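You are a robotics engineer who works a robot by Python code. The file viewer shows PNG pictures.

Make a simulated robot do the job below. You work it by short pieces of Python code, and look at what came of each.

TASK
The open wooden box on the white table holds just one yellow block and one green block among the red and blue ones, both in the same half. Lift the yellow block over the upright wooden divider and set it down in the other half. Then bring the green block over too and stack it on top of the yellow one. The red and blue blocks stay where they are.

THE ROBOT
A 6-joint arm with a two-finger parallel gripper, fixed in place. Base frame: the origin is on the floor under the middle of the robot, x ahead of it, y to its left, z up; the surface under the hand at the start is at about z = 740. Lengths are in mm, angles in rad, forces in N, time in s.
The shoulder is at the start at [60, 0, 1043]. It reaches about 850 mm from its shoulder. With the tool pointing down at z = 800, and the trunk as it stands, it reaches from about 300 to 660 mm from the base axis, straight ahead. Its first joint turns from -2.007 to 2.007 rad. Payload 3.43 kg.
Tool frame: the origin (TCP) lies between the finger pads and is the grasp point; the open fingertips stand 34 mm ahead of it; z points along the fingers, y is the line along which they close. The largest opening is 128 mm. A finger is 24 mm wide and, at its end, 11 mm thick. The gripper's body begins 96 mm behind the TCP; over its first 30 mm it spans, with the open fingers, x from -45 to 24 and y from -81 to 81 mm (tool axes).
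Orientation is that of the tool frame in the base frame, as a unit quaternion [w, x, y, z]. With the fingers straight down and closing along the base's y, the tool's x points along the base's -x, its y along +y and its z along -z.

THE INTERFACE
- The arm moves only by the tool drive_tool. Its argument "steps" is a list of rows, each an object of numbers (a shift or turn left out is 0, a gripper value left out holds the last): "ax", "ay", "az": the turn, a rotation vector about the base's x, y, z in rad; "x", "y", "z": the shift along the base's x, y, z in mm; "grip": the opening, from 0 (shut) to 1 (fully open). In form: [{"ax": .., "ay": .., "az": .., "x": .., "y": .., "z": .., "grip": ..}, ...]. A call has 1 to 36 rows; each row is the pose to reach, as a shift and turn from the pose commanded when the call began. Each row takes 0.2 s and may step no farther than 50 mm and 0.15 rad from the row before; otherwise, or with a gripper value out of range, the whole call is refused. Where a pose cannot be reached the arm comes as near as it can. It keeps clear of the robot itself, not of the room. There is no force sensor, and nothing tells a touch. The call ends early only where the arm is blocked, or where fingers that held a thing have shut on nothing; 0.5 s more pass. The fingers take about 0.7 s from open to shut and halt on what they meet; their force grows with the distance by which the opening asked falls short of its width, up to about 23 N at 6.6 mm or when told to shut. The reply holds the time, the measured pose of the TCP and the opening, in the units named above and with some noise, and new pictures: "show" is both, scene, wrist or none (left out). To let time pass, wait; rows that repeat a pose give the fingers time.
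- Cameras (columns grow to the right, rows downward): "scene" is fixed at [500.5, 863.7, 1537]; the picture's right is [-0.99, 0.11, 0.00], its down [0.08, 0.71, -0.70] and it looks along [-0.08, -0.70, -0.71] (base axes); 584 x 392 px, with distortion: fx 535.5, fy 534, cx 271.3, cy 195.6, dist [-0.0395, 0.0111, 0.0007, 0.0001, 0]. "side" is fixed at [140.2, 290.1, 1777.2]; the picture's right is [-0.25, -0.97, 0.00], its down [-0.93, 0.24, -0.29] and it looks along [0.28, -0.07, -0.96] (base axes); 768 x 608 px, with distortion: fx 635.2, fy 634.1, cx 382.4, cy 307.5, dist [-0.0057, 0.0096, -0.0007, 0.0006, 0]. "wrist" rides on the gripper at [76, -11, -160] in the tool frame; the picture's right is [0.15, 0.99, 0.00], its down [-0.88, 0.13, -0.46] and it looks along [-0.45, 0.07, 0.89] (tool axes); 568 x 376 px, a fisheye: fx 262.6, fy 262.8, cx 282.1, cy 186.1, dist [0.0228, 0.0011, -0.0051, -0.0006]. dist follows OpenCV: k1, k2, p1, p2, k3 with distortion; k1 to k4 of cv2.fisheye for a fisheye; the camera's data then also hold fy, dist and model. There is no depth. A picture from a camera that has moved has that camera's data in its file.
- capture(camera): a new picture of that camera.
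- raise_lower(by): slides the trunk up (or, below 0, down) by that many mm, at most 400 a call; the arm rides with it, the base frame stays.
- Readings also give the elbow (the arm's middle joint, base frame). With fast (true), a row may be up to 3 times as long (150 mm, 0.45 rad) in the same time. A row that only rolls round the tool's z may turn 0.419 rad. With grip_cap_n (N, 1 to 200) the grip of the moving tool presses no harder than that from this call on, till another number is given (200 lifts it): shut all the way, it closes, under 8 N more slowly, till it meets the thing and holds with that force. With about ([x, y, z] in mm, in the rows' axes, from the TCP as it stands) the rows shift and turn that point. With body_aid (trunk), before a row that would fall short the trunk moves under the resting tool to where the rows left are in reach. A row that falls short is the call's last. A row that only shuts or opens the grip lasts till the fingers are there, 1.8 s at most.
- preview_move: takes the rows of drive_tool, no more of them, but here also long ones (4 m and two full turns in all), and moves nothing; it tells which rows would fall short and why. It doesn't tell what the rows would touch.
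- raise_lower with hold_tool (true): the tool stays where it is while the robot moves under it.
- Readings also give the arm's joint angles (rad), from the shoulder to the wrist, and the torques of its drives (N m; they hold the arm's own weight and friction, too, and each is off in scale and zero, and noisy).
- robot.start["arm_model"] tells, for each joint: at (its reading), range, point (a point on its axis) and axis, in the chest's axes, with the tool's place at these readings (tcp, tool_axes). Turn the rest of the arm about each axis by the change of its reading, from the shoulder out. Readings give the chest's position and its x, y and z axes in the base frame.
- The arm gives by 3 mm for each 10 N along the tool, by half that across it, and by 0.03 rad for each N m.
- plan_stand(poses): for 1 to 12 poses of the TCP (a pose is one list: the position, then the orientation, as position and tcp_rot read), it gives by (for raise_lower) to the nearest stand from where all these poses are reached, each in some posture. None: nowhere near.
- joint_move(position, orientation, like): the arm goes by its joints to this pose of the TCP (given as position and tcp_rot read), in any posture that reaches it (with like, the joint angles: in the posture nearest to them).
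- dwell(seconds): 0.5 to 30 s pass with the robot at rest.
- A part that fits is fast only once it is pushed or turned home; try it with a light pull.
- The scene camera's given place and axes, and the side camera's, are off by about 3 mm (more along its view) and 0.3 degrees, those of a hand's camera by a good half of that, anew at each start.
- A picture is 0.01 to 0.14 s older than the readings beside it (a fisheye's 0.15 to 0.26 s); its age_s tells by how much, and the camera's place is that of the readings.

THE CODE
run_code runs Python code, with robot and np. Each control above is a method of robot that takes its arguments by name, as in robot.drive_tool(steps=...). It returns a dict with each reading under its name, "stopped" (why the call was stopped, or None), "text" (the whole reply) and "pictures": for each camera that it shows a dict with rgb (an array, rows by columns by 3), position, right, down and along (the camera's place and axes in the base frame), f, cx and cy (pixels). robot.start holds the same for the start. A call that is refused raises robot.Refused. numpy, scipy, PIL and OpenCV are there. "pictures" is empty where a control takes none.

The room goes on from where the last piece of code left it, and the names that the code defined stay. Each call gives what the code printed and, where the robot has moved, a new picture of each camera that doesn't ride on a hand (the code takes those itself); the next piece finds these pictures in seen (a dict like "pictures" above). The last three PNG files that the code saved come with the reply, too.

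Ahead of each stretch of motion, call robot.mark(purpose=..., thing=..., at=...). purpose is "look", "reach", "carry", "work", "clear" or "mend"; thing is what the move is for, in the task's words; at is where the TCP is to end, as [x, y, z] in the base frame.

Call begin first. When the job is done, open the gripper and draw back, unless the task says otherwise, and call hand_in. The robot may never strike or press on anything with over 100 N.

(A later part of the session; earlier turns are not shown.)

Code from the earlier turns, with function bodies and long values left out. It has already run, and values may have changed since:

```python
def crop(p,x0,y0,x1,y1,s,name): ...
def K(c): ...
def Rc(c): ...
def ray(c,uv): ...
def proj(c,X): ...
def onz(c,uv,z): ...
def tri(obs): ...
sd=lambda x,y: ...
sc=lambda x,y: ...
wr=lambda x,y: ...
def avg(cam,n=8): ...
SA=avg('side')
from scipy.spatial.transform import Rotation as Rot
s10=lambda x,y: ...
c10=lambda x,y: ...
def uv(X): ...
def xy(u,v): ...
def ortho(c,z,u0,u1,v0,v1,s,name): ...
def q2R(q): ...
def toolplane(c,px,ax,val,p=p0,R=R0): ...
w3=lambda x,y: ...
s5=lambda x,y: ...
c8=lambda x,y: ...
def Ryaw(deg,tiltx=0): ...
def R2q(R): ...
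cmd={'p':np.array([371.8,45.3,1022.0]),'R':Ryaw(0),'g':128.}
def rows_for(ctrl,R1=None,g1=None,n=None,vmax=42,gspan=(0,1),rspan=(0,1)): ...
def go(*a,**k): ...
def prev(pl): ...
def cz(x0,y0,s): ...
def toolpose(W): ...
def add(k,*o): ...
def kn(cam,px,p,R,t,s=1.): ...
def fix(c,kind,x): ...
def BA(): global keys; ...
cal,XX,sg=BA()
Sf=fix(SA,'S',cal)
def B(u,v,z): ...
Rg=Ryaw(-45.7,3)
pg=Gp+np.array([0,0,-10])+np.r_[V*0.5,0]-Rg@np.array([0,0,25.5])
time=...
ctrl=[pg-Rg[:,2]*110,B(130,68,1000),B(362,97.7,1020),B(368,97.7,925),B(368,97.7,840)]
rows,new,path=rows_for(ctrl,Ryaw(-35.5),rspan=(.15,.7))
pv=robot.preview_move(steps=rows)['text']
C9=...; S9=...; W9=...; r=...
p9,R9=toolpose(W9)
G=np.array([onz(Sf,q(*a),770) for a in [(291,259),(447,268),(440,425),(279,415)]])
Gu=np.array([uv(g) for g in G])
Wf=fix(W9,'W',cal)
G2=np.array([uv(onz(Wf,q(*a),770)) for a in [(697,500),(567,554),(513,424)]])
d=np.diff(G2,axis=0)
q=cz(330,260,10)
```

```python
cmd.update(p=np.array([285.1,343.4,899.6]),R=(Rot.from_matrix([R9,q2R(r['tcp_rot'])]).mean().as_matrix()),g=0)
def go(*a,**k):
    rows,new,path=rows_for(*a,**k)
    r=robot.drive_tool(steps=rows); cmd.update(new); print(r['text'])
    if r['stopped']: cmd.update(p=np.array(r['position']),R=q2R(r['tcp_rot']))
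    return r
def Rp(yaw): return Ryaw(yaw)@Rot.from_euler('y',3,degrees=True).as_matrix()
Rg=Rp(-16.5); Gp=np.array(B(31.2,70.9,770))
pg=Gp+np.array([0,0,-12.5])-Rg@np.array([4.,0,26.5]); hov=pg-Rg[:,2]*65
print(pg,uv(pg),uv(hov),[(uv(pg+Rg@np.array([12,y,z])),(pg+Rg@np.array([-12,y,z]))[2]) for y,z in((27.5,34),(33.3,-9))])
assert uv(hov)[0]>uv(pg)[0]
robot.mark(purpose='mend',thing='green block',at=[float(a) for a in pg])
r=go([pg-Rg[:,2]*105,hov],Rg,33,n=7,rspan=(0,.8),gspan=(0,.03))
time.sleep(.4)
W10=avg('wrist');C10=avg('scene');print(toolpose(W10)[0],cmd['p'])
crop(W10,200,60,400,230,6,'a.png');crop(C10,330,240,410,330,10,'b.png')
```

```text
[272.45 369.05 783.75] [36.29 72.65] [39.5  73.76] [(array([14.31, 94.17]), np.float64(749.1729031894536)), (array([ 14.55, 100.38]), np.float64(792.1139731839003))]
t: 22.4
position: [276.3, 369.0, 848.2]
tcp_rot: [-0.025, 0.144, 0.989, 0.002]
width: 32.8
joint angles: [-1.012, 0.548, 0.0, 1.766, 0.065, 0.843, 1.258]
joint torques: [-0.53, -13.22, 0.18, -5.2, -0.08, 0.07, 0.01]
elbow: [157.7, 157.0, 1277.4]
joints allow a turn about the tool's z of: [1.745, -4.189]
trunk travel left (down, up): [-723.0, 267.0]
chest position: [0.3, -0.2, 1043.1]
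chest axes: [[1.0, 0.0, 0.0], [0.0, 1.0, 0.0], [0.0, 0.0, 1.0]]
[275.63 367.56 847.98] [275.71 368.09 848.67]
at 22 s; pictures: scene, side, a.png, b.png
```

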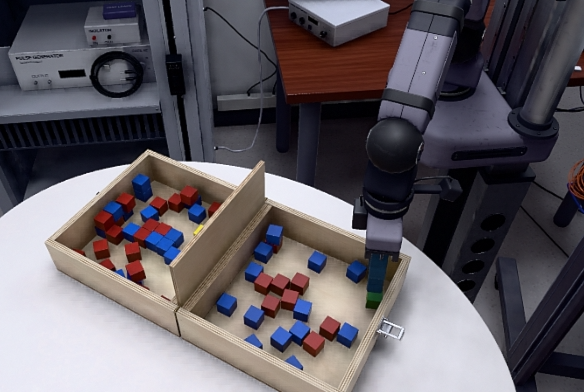

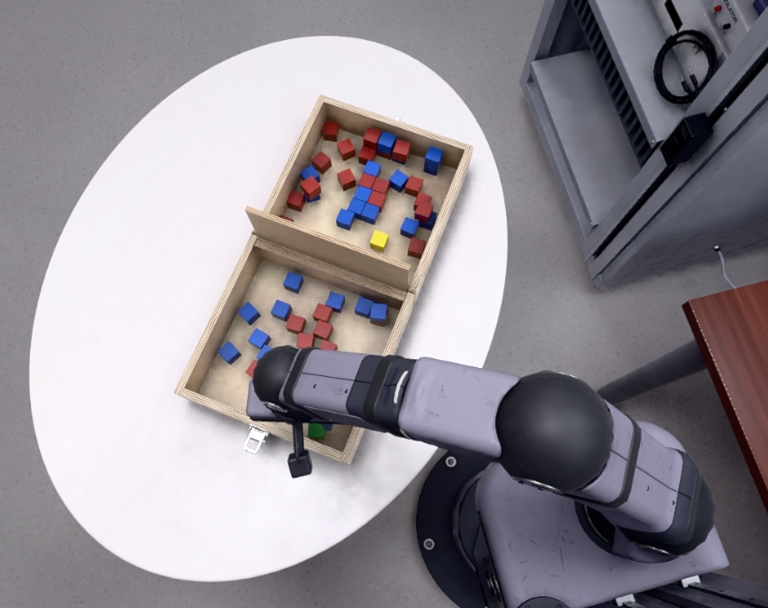

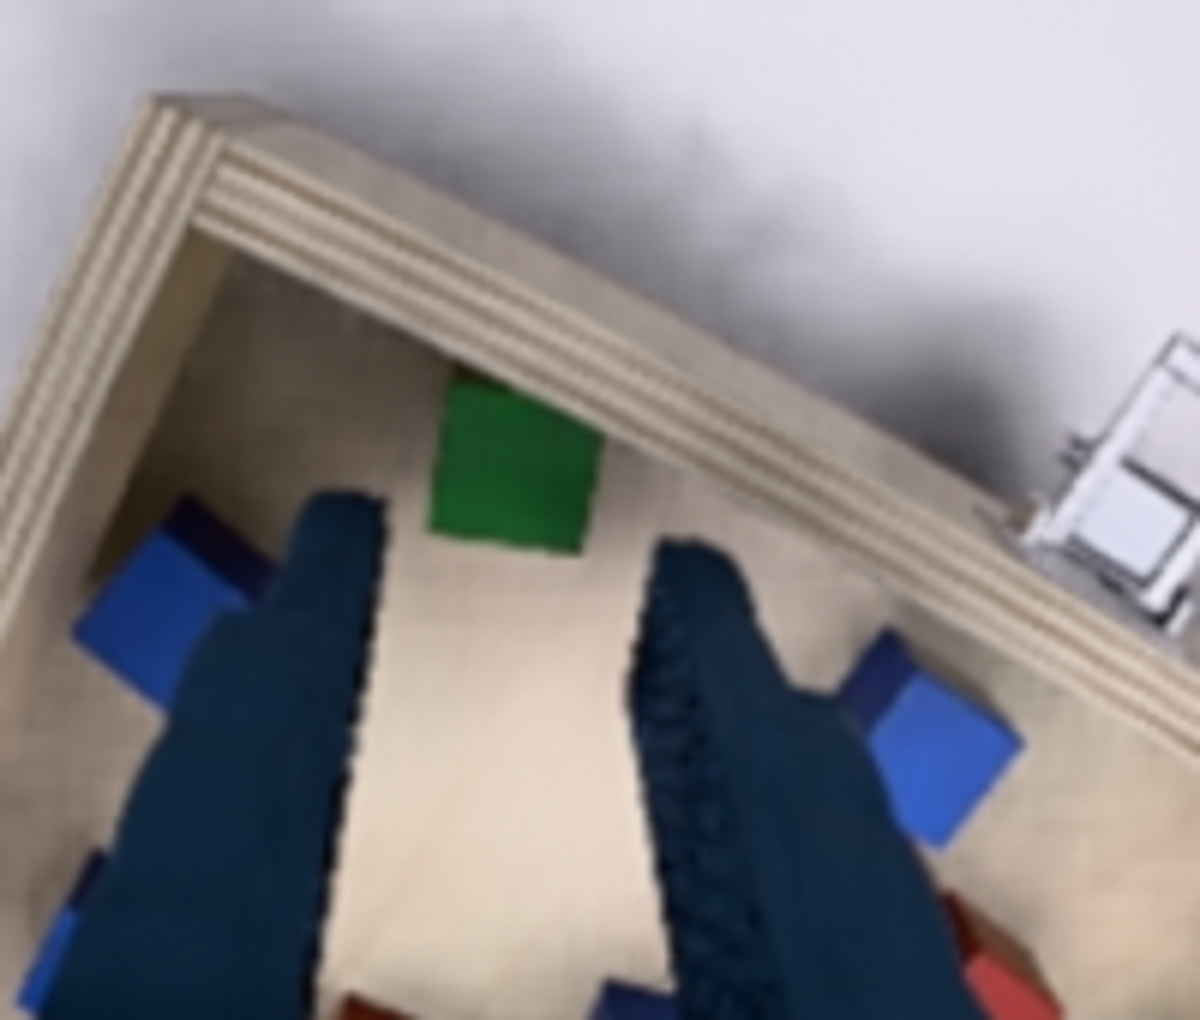

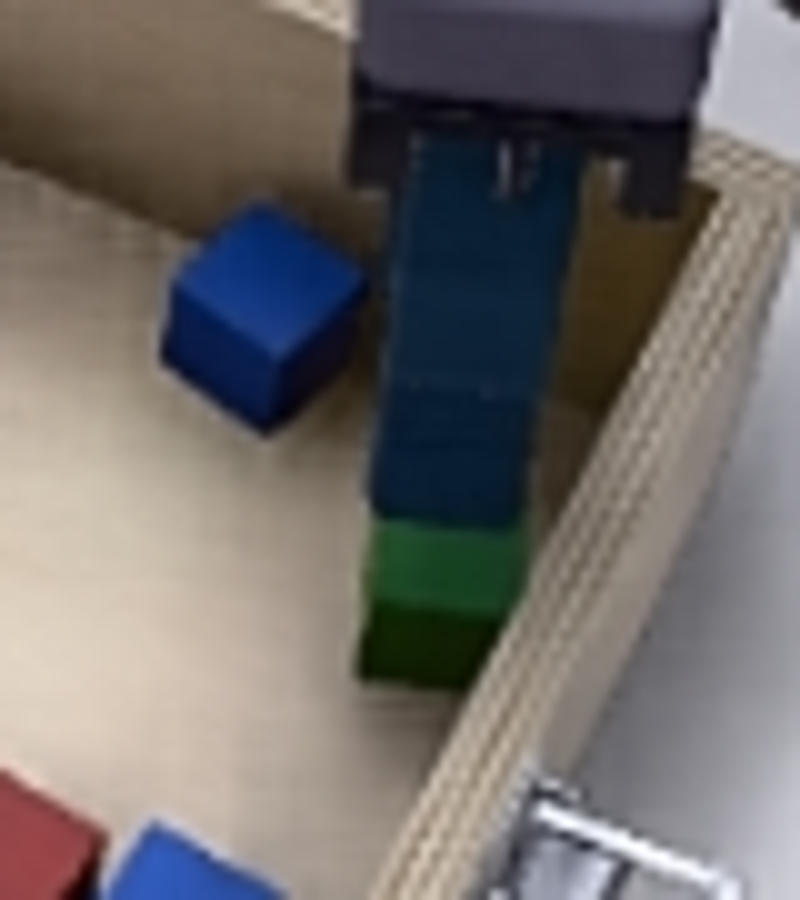

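```python
q=cz(200,60,6);Wf=fix(W10,'W',cal);pa,Ra=toolpose(W10)
G=np.array([onz(Wf,q(*a),770) for a in [(449,381),(427,533),(582,556)]]);print((G-pa)@Ra,((G[0]+G[2])/2-pa)@Ra,uv((G[0]+G[2])/2))
print('wall',[(uv(onz(Wf,q(*a),817.5)),(onz(Wf,q(*a),817.5)-pa)@Ra) for a in [(193,226),(605,436),(460,362)]])
```

```text
[[ 17.65 -11.86  79.01]
 [ -6.85 -11.82  77.75]
 [ -6.9   12.93  77.71]] [ 5.38  0.54 78.36] [30.71 70.65]
wall [(array([11.62, 15.58]), array([ 43.68, -45.44,  32.84])), (array([12.08, 72.32]), array([24.89,  8.09, 31.79])), (array([12.16, 52.18]), array([ 31.33, -10.99,  32.15]))]
at 22 s; pictures: none, as the robot has not moved
```

```python
r=go([pg],n=6)
ok=r['stopped'] is None and abs(r['position'][2]-pg[2])<3
if ok:
    r=robot.drive_tool(steps=[{'grip':0}]); cmd['g']=0; print(r['text'])
W11=avg('wrist');C11=avg('scene');S11=avg('side');print(toolpose(W11)[0])
w=dict(W11); w['rgb']=255*(W11['rgb']/255)**0.6
crop(w,200,80,400,260,5,'a.png');crop(C11,330,250,410,330,10,'b.png');crop(S11,280,395,360,470,10,'c.png')
```

```text
t: 24.0
position: [274.3, 369.5, 783.8]
tcp_rot: [-0.025, 0.145, 0.989, 0.002]
width: 32.8
joint angles: [-1.018, 0.686, 0.0, 1.791, 0.077, 0.682, 1.25]
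joint torques: [-0.99, -14.49, 0.38, -4.15, -0.02, 0.09, 0.13]
elbow: [172.4, 182.6, 1251.3]
joints allow a turn about the tool's z of: [1.745, -4.189]
trunk travel left (down, up): [-723.0, 267.0]
chest position: [0.4, -0.2, 1043.1]
chest axes: [[1.0, 0.0, -0.0001], [0.0, 1.0, 0.0], [0.0001, 0.0, 1.0]]
t: 24.5
position: [274.2, 369.6, 783.8]
tcp_rot: [-0.025, 0.145, 0.989, 0.002]
width: 24.4
joint angles: [-1.018, 0.686, 0.0, 1.791, 0.077, 0.682, 1.25]
joint torques: [-0.42, -14.49, 0.56, -4.17, -0.04, 0.13, 0.08]
elbow: [172.4, 182.6, 1251.3]
joints allow a turn about the tool's z of: [1.745, -4.189]
trunk travel left (down, up): [-723.0, 267.0]
chest position: [0.3, -0.2, 1043.1]
chest axes: [[1.0, 0.0, 0.0], [0.0, 1.0, 0.0], [0.0, 0.0, 1.0]]
[272.19 368.94 782.43]
at 25 s; pictures: scene, side, a.png, b.png, c.png
```

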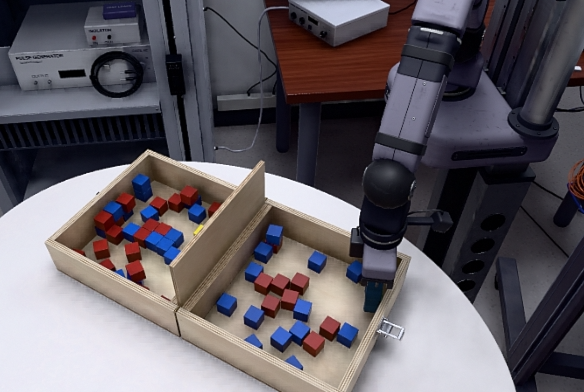

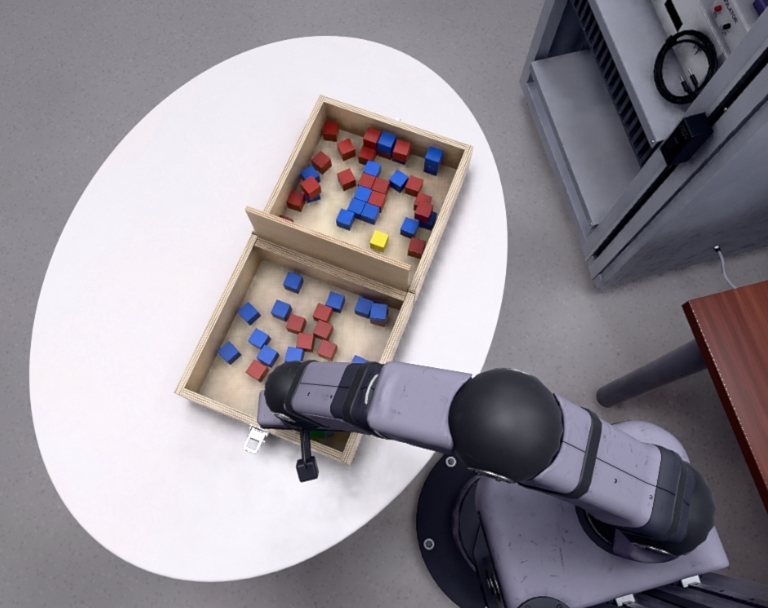

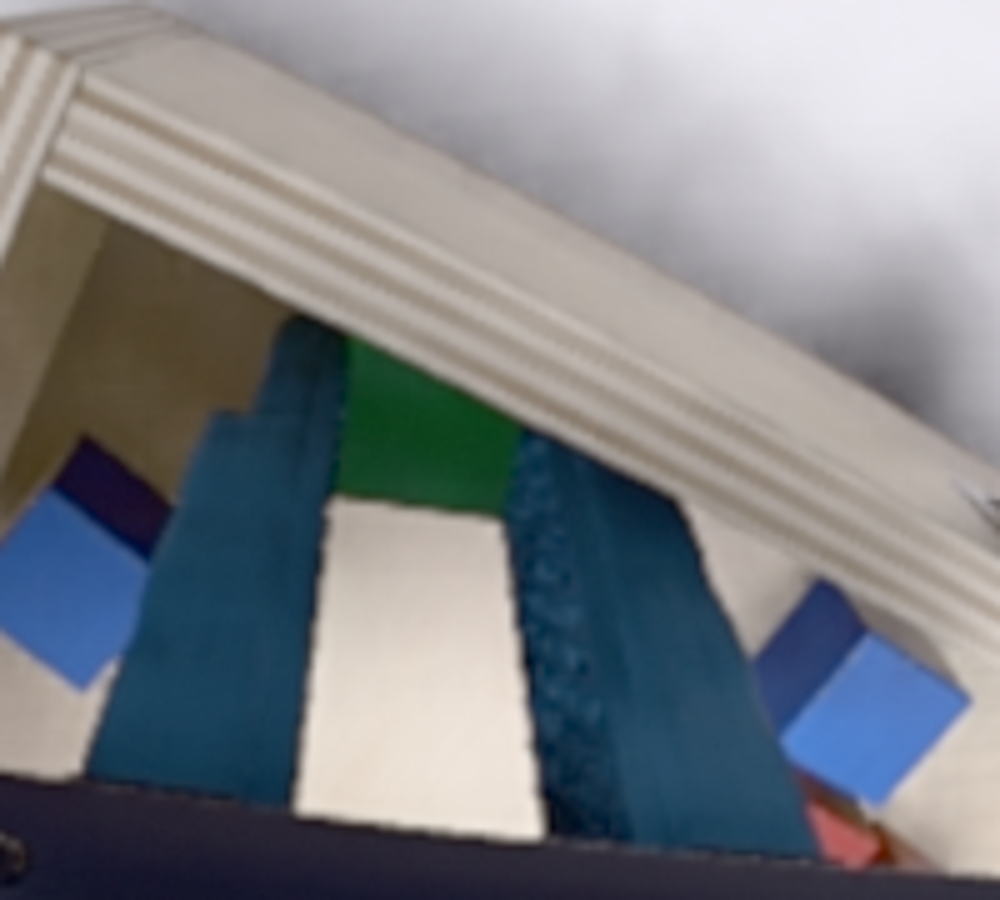

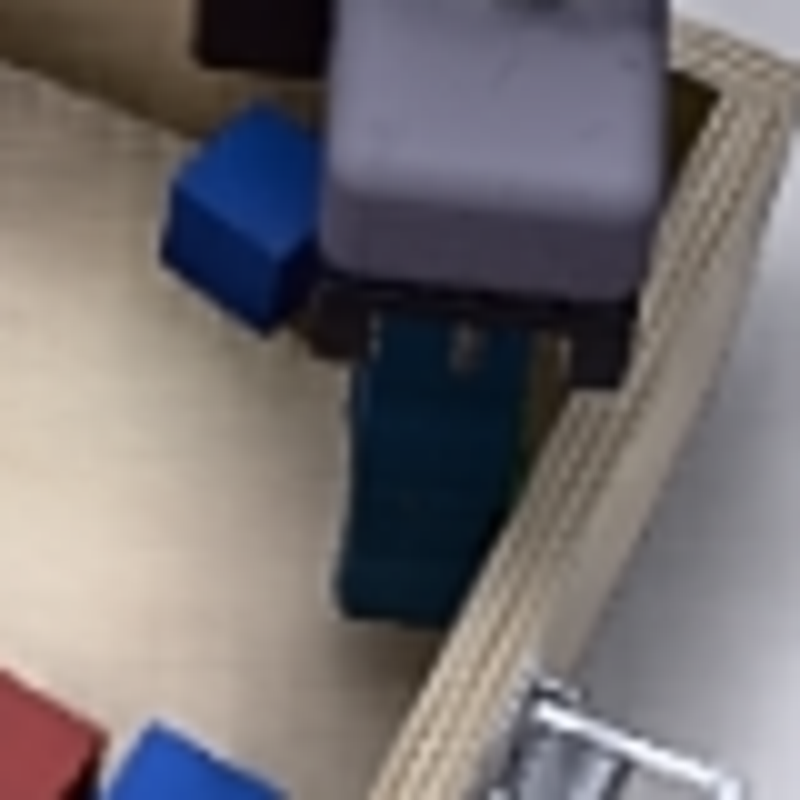

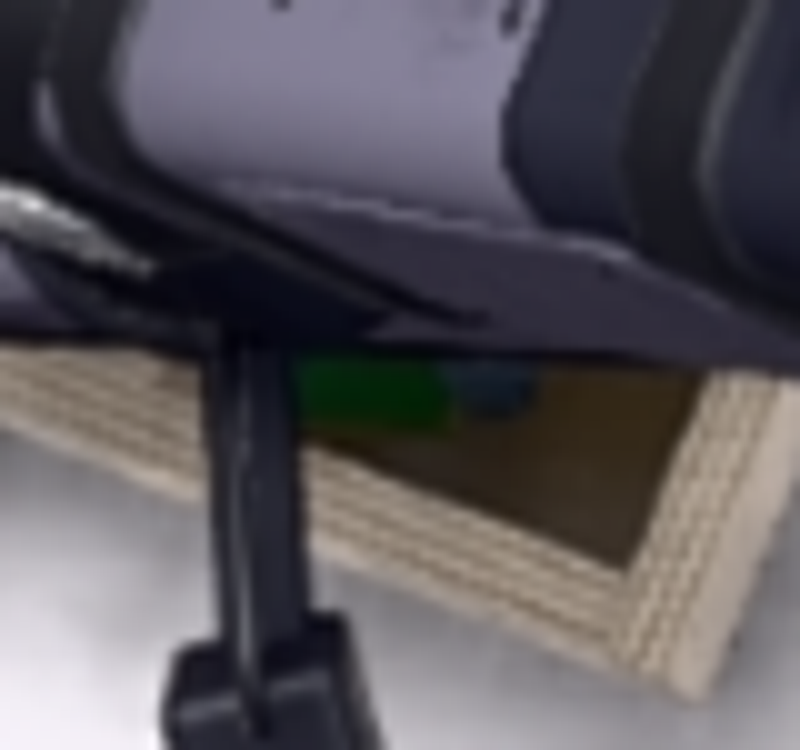

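```python
Rs=Rp(-35.5); ps=np.array(B(368,97.5,782.5))-Rs@np.array([4.3,0,26.5])
robot.mark(purpose='carry',thing='green block',at=[float(a) for a in ps])
us,vs=uv(ps)
ctrl=[B(48,74,890),B(135,80,1000),B(us-8,vs,1020),B(us,vs,925),B(us,vs,838)]
rows,new,path=rows_for(ctrl,Rs,rspan=(.15,.7),vmax=36)
print(len(rows),[(uv(p)[0].round(),p[2].round()) for p in path if 220<uv(p)[0]<360])
pv=robot.preview_move(steps=rows)['text'];print(pv)
if 'every row' in pv:
    r=go(ctrl,Rs,rspan=(.15,.7),vmax=36)
    time.sleep(.4)
    W12=avg('wrist');C12=avg('scene');S12=avg('side')
    print(toolpose(W12)[0],cmd['p'])
    crop(W12,240,100,340,210,10,'a.png');crop(C12,170,180,240,250,10,'b.png');crop(S12,340,195,420,275,10,'c.png')
```

```text
26 [(np.float64(247.0), np.float64(1010.0)), (np.float64(283.0), np.float64(1012.0)), (np.float64(317.0), np.float64(1010.0)), (np.float64(349.0), np.float64(1001.0))]
every row is in reach
t: 30.0
position: [562.7, 193.6, 836.2]
tcp_rot: [-0.027, 0.307, 0.951, 0.008]
width: 24.4
joint angles: [-0.347, 0.934, 0.0, 1.101, 0.051, 1.14, 0.948]
joint torques: [-0.59, -17.94, 0.51, -5.68, -0.03, 0.05, 0.11]
elbow: [304.1, 86.4, 1192.8]
joints allow a turn about the tool's z of: [1.92, -3.84]
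trunk travel left (down, up): [-723.0, 267.0]
chest position: [0.3, -0.1, 1043.1]
chest axes: [[1.0, 0.0, 0.0], [0.0, 1.0, -0.0001], [0.0, 0.0001, 1.0]]
[561.39 193.53 835.47] [561.49 193.25 838.  ]
at 30 s; pictures: scene, side, a.png, b.png, c.png
```

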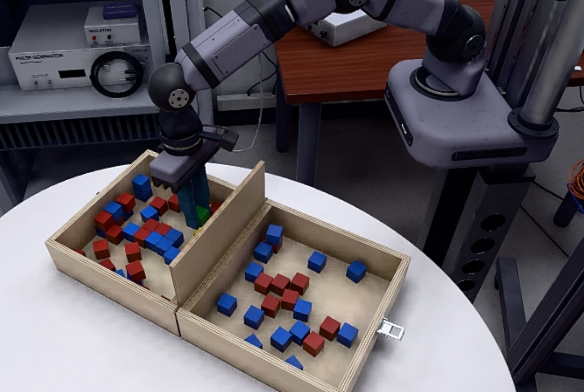

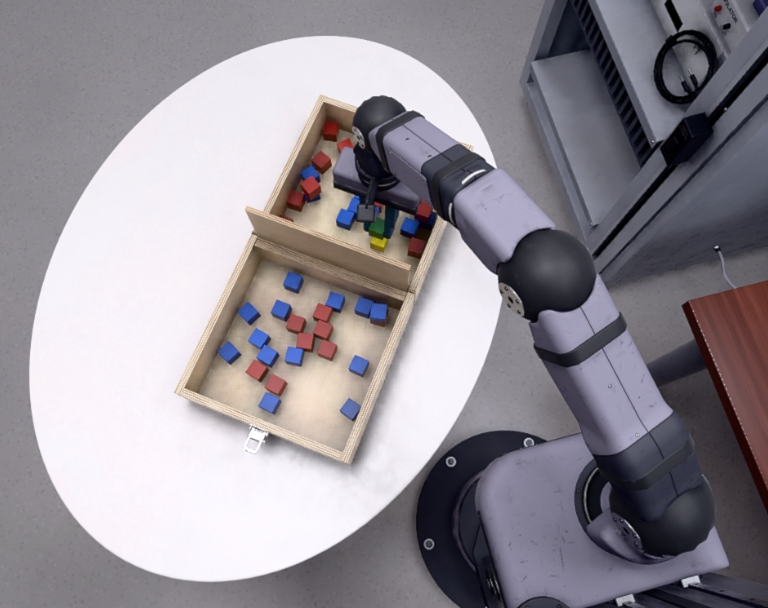

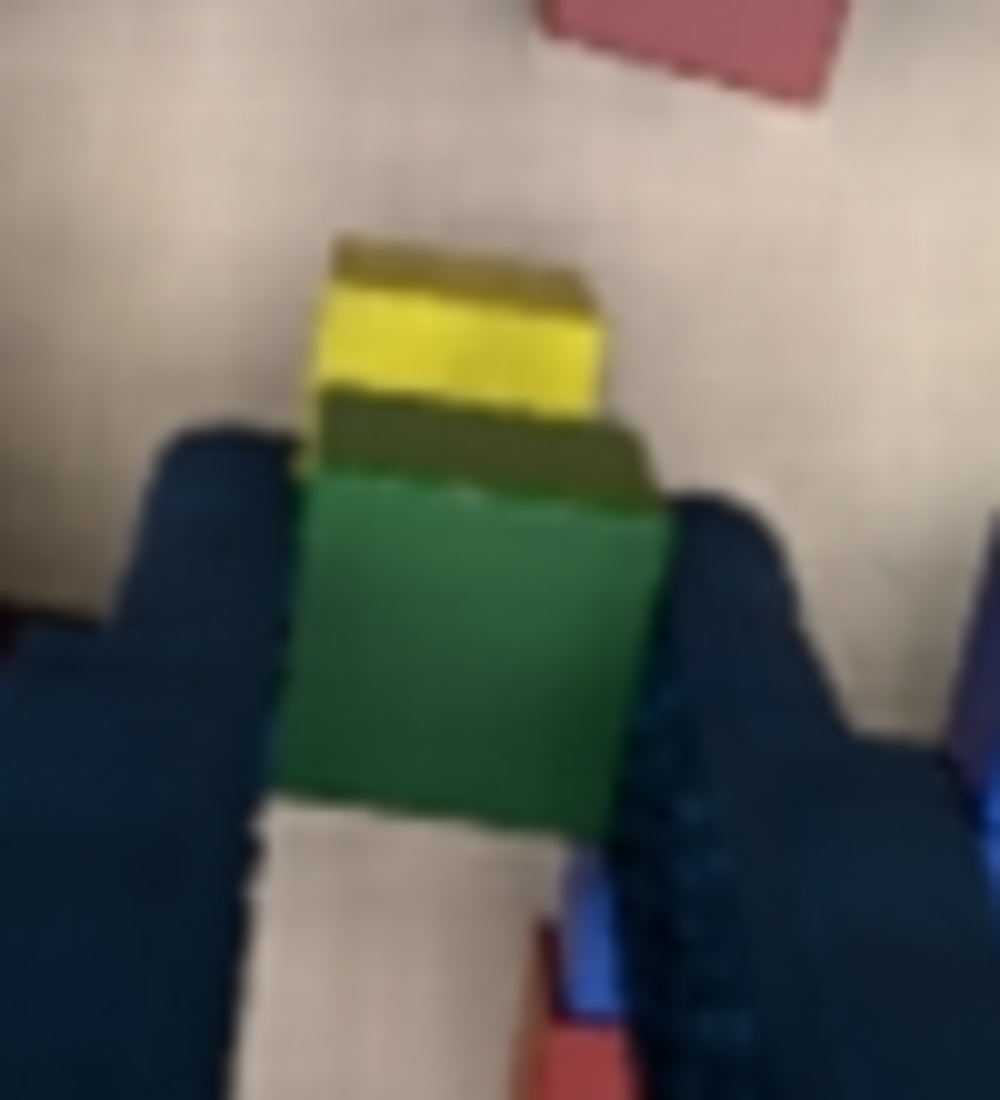

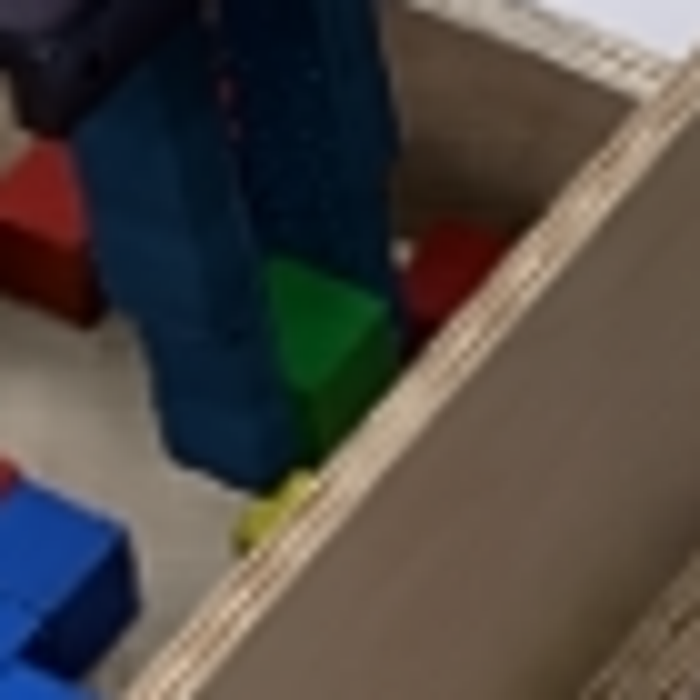

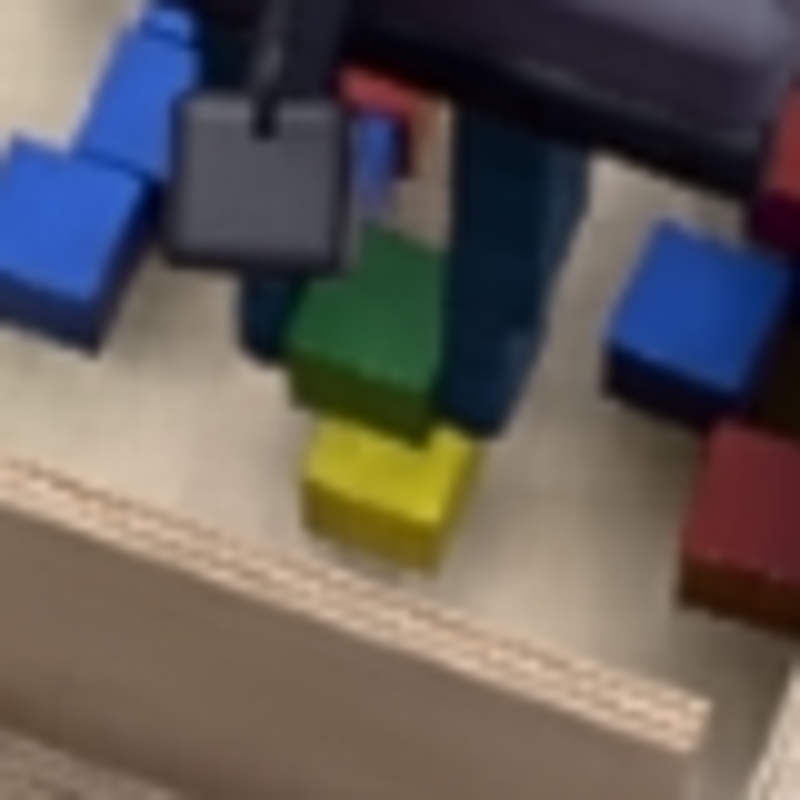

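```python
q=cz(240,100,10);Wf=fix(W12,'W',cal)
zt=770+(836.2-783.8)
Ye=np.array([uv(onz(Wf,q(*a),770)) for a in [(325,283),(608,319)]]);Ge=np.array([uv(onz(Wf,q(*a),zt)) for a in [(306,468),(672,511),(608,843),(272,792)]])
print(Ye,Ge,Ye.mean(0)-Ge[:2].mean(0))
print('bottom',[uv(onz(Wf,q(*a),zt-25)) for a in [(322,386),(640,426)]])
q=cz(340,195,10)
Ye=np.array([uv(onz(Sf,q(*a),770)) for a in [(299,479),(440,523)]]);Ge=np.array([uv(onz(Sf,q(*a),zt)) for a in [(282,348),(430,397)]])
print(Ye,Ge,Ye.mean(0)-Ge[:2].mean(0),ps)
```

```text
[[353.68  84.24]
 [353.1  109.23]] [[356.28  85.06]
 [355.49 110.48]
 [380.76 110.47]
 [380.44  85.88]] [-2.5  -1.03]
bottom [array([356.36,  85.31]), array([355.77, 110.31])]
[[354.48 108.37]
 [355.58  82.94]] [[355.23 110.29]
 [355.82  84.62]] [-0.49 -1.8 ] [561.49 193.25 808.74]
at 30 s; pictures: none, as the robot has not moved
```

```python
tgt=B(us-1.6,vs-1.1,809.3)
robot.mark(purpose='carry',thing='green block',at=[float(a) for a in tgt])
r=go([B(us-1.6,vs-1.1,825),tgt],n=5)
time.sleep(.4)
W13=avg('wrist');C13=avg('scene');S13=avg('side')
print(toolpose(W13)[0],cmd['p'])
crop(W13,240,100,340,210,8,'a.png');crop(C13,170,180,240,250,10,'b.png');crop(S13,340,195,420,275,10,'c.png')
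```

```text
t: 31.4
position: [561.3, 193.9, 808.5]
tcp_rot: [-0.026, 0.307, 0.951, 0.009]
width: 24.4
joint angles: [-0.347, 0.972, 0.0, 1.127, 0.052, 1.075, 0.944]
joint torques: [-0.5, -18.04, 0.39, -5.12, -0.02, 0.04, 0.06]
elbow: [309.7, 92.0, 1181.5]
joints allow a turn about the tool's z of: [1.92, -3.84]
trunk travel left (down, up): [-723.0, 267.0]
chest position: [0.3, -0.2, 1043.1]
chest axes: [[1.0, 0.0, 0.0], [0.0, 1.0, 0.0], [0.0, 0.0, 1.0]]
[560.07 193.04 807.94] [559.55 193.29 809.3 ]
at 31 s; pictures: scene, side, a.png, b.png, c.png
```

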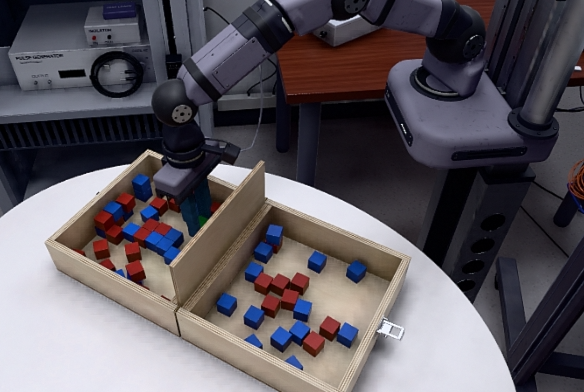

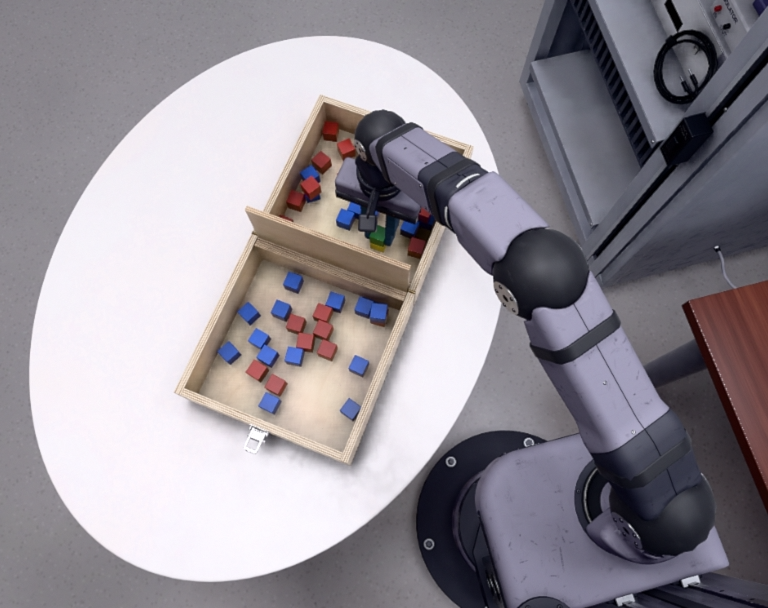

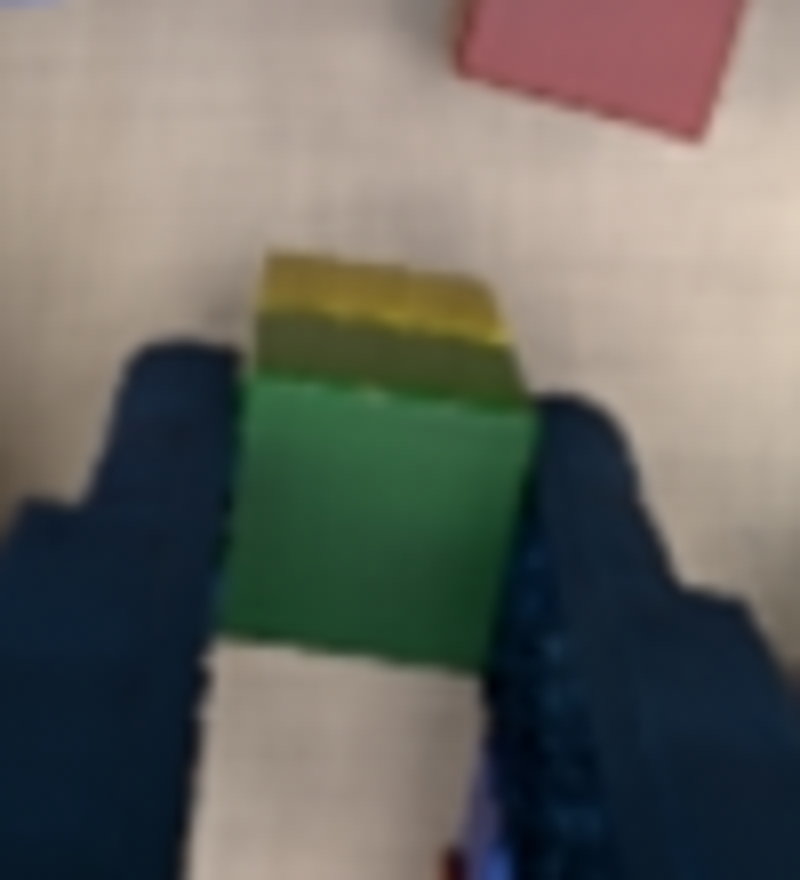

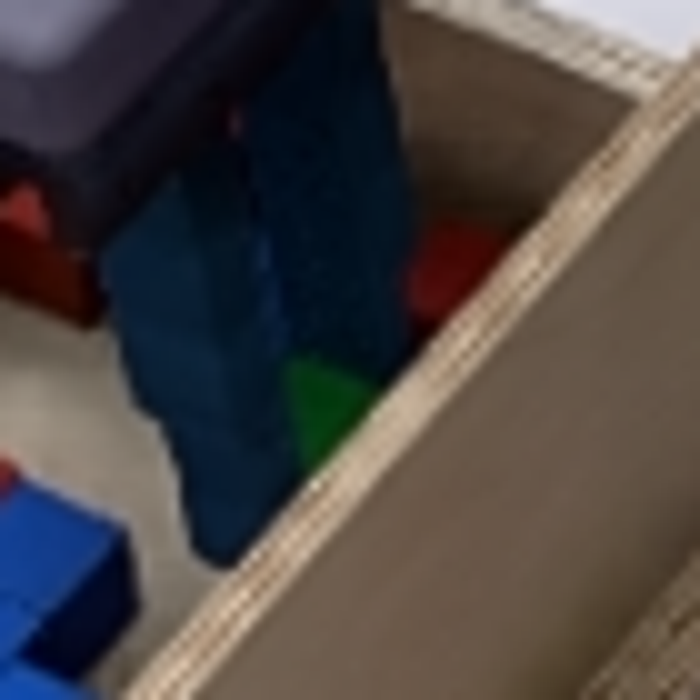

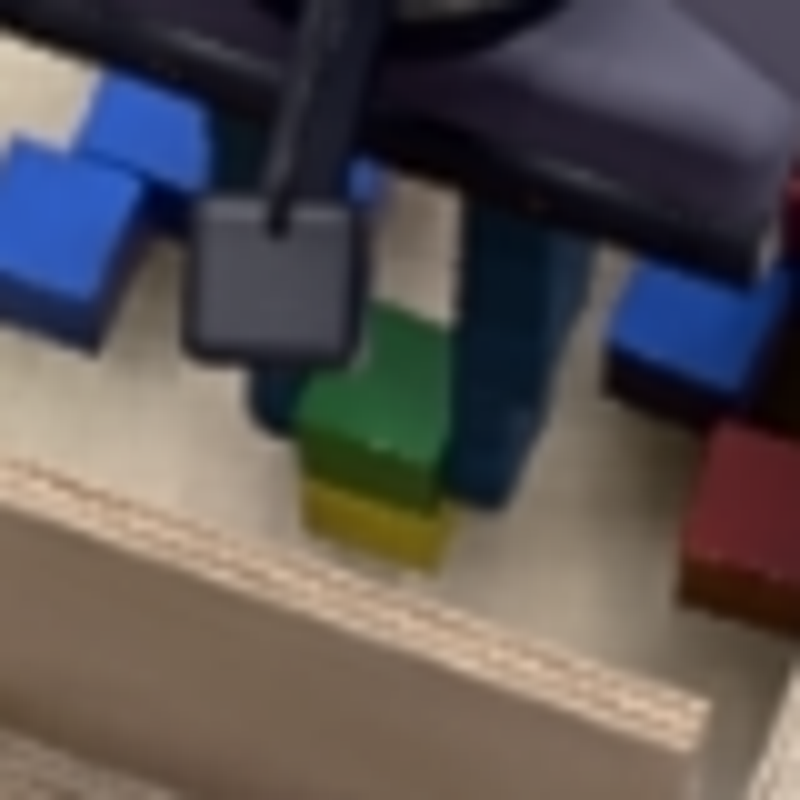

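```python
end=B(360,50,1000)
robot.mark(purpose='clear',thing='green block',at=[float(a) for a in end])
r=robot.drive_tool(steps=[{'grip':50/128}]); cmd['g']=50; print(r['width'],r['stopped'])
if r['width']>45:
    r=go([B(us,vs-1.1,880),B(us,vs-1.1,960),end],g1=128,gspan=(.3,.95),n=9)
SE=avg('side');CE=avg('scene')
crop(SE,160,80,490,480,3,'a.png');crop(SE,340,195,420,275,10,'b.png')
d=np.abs(SE['rgb']-SA['rgb']).max(2); crop(np.clip(d*3,0,255),160,80,490,480,2,'c.png')
```

```text
50.4 None
t: 34.2
position: [523.6, 160.5, 1000.9]
tcp_rot: [-0.025, 0.306, 0.952, 0.008]
width: 128.1
joint angles: [-0.316, 0.586, 0.0, 1.164, 0.042, 1.422, 0.93]
joint torques: [-0.46, -14.57, 0.36, -5.97, -0.06, 0.24, 0.09]
elbow: [245.3, 58.8, 1273.8]
joints allow a turn about the tool's z of: [2.094, -3.84]
trunk travel left (down, up): [-723.0, 267.0]
chest position: [0.2, -0.3, 1043.1]
chest axes: [[1.0, 0.0, 0.0002], [0.0, 1.0, 0.0001], [-0.0002, -0.0001, 1.0]]
at 34 s; pictures: scene, side, a.png, b.png, c.png
```

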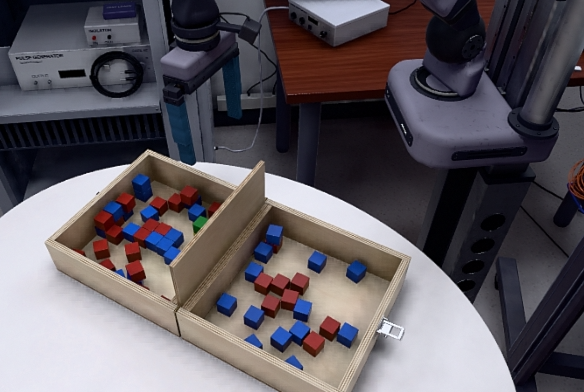

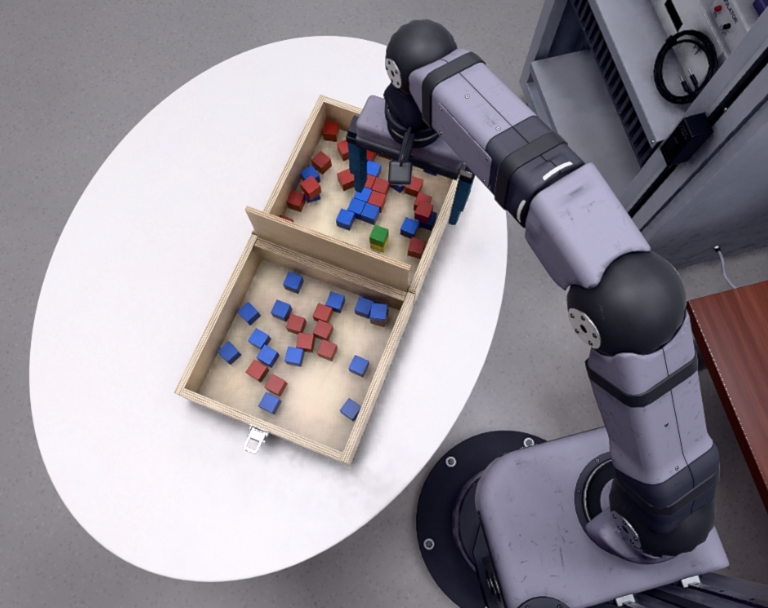

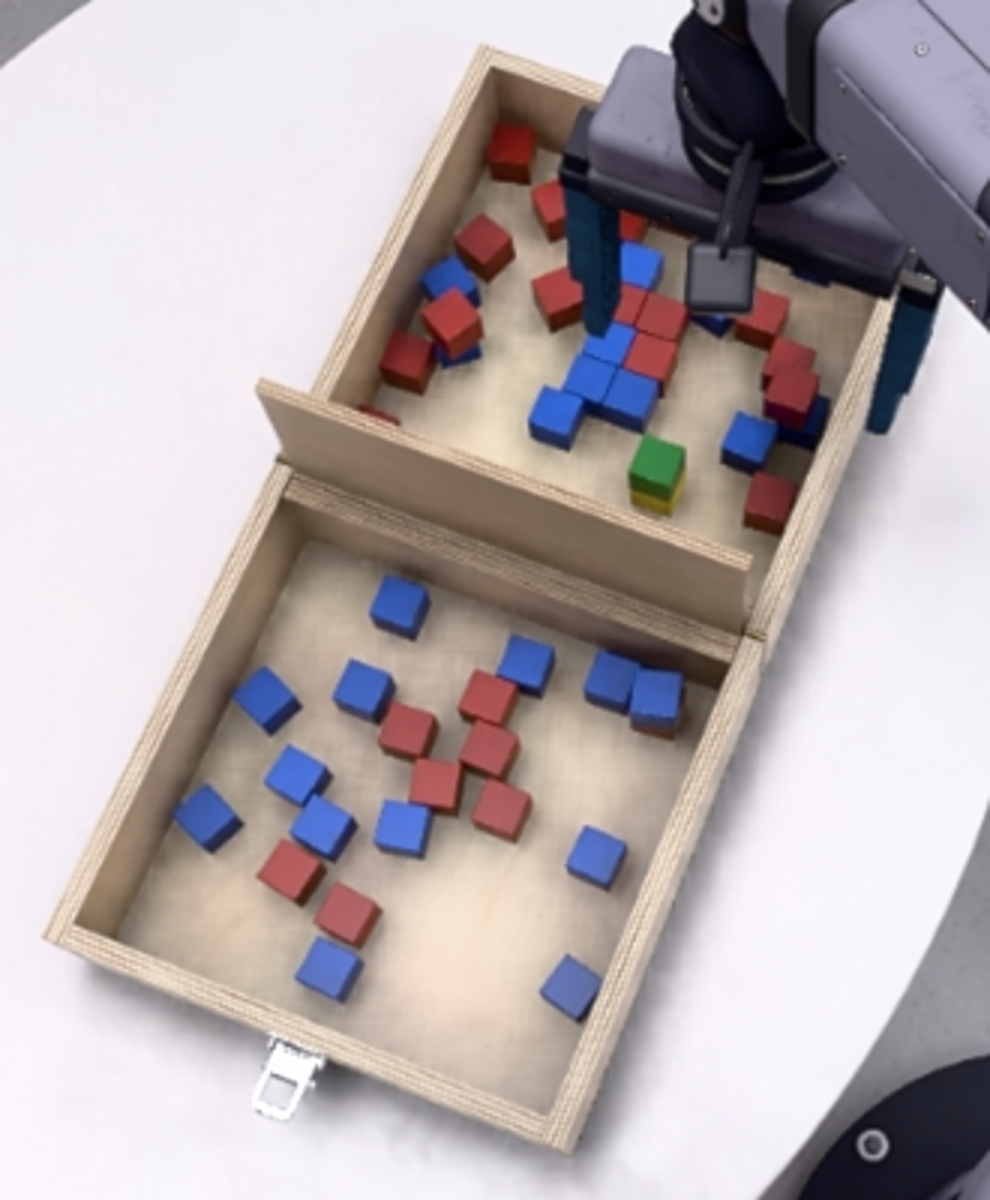

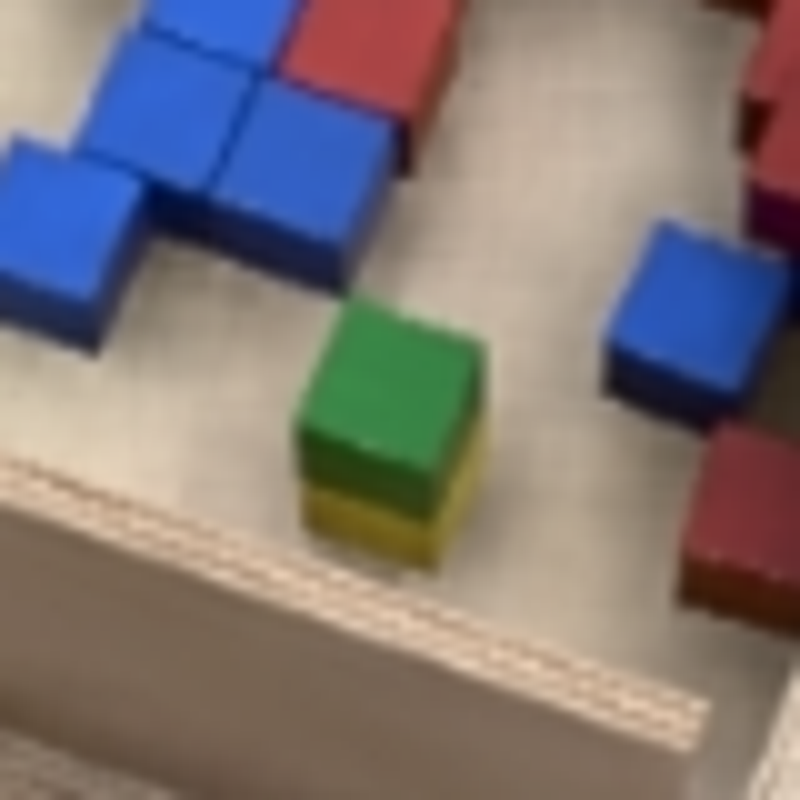

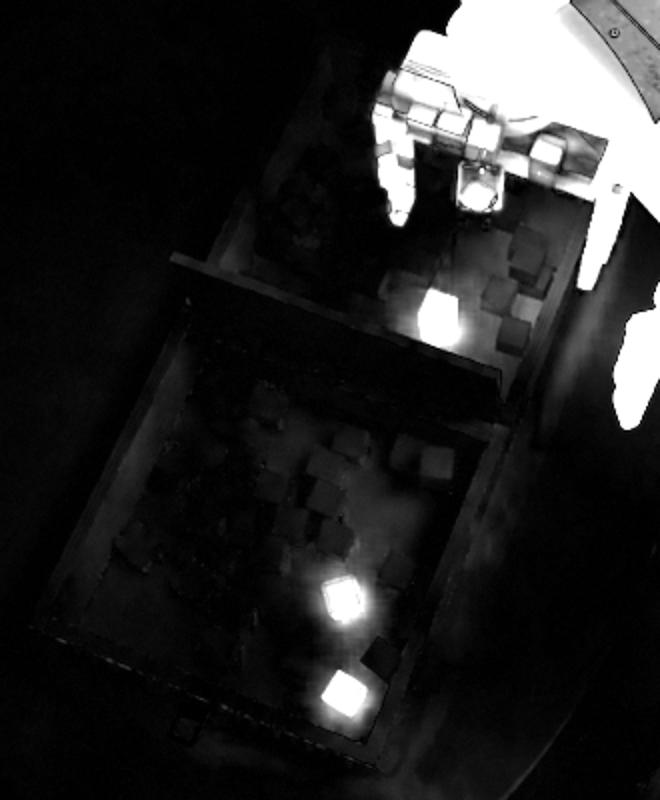

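Request:
hand_in()

```text
Handed in.
```

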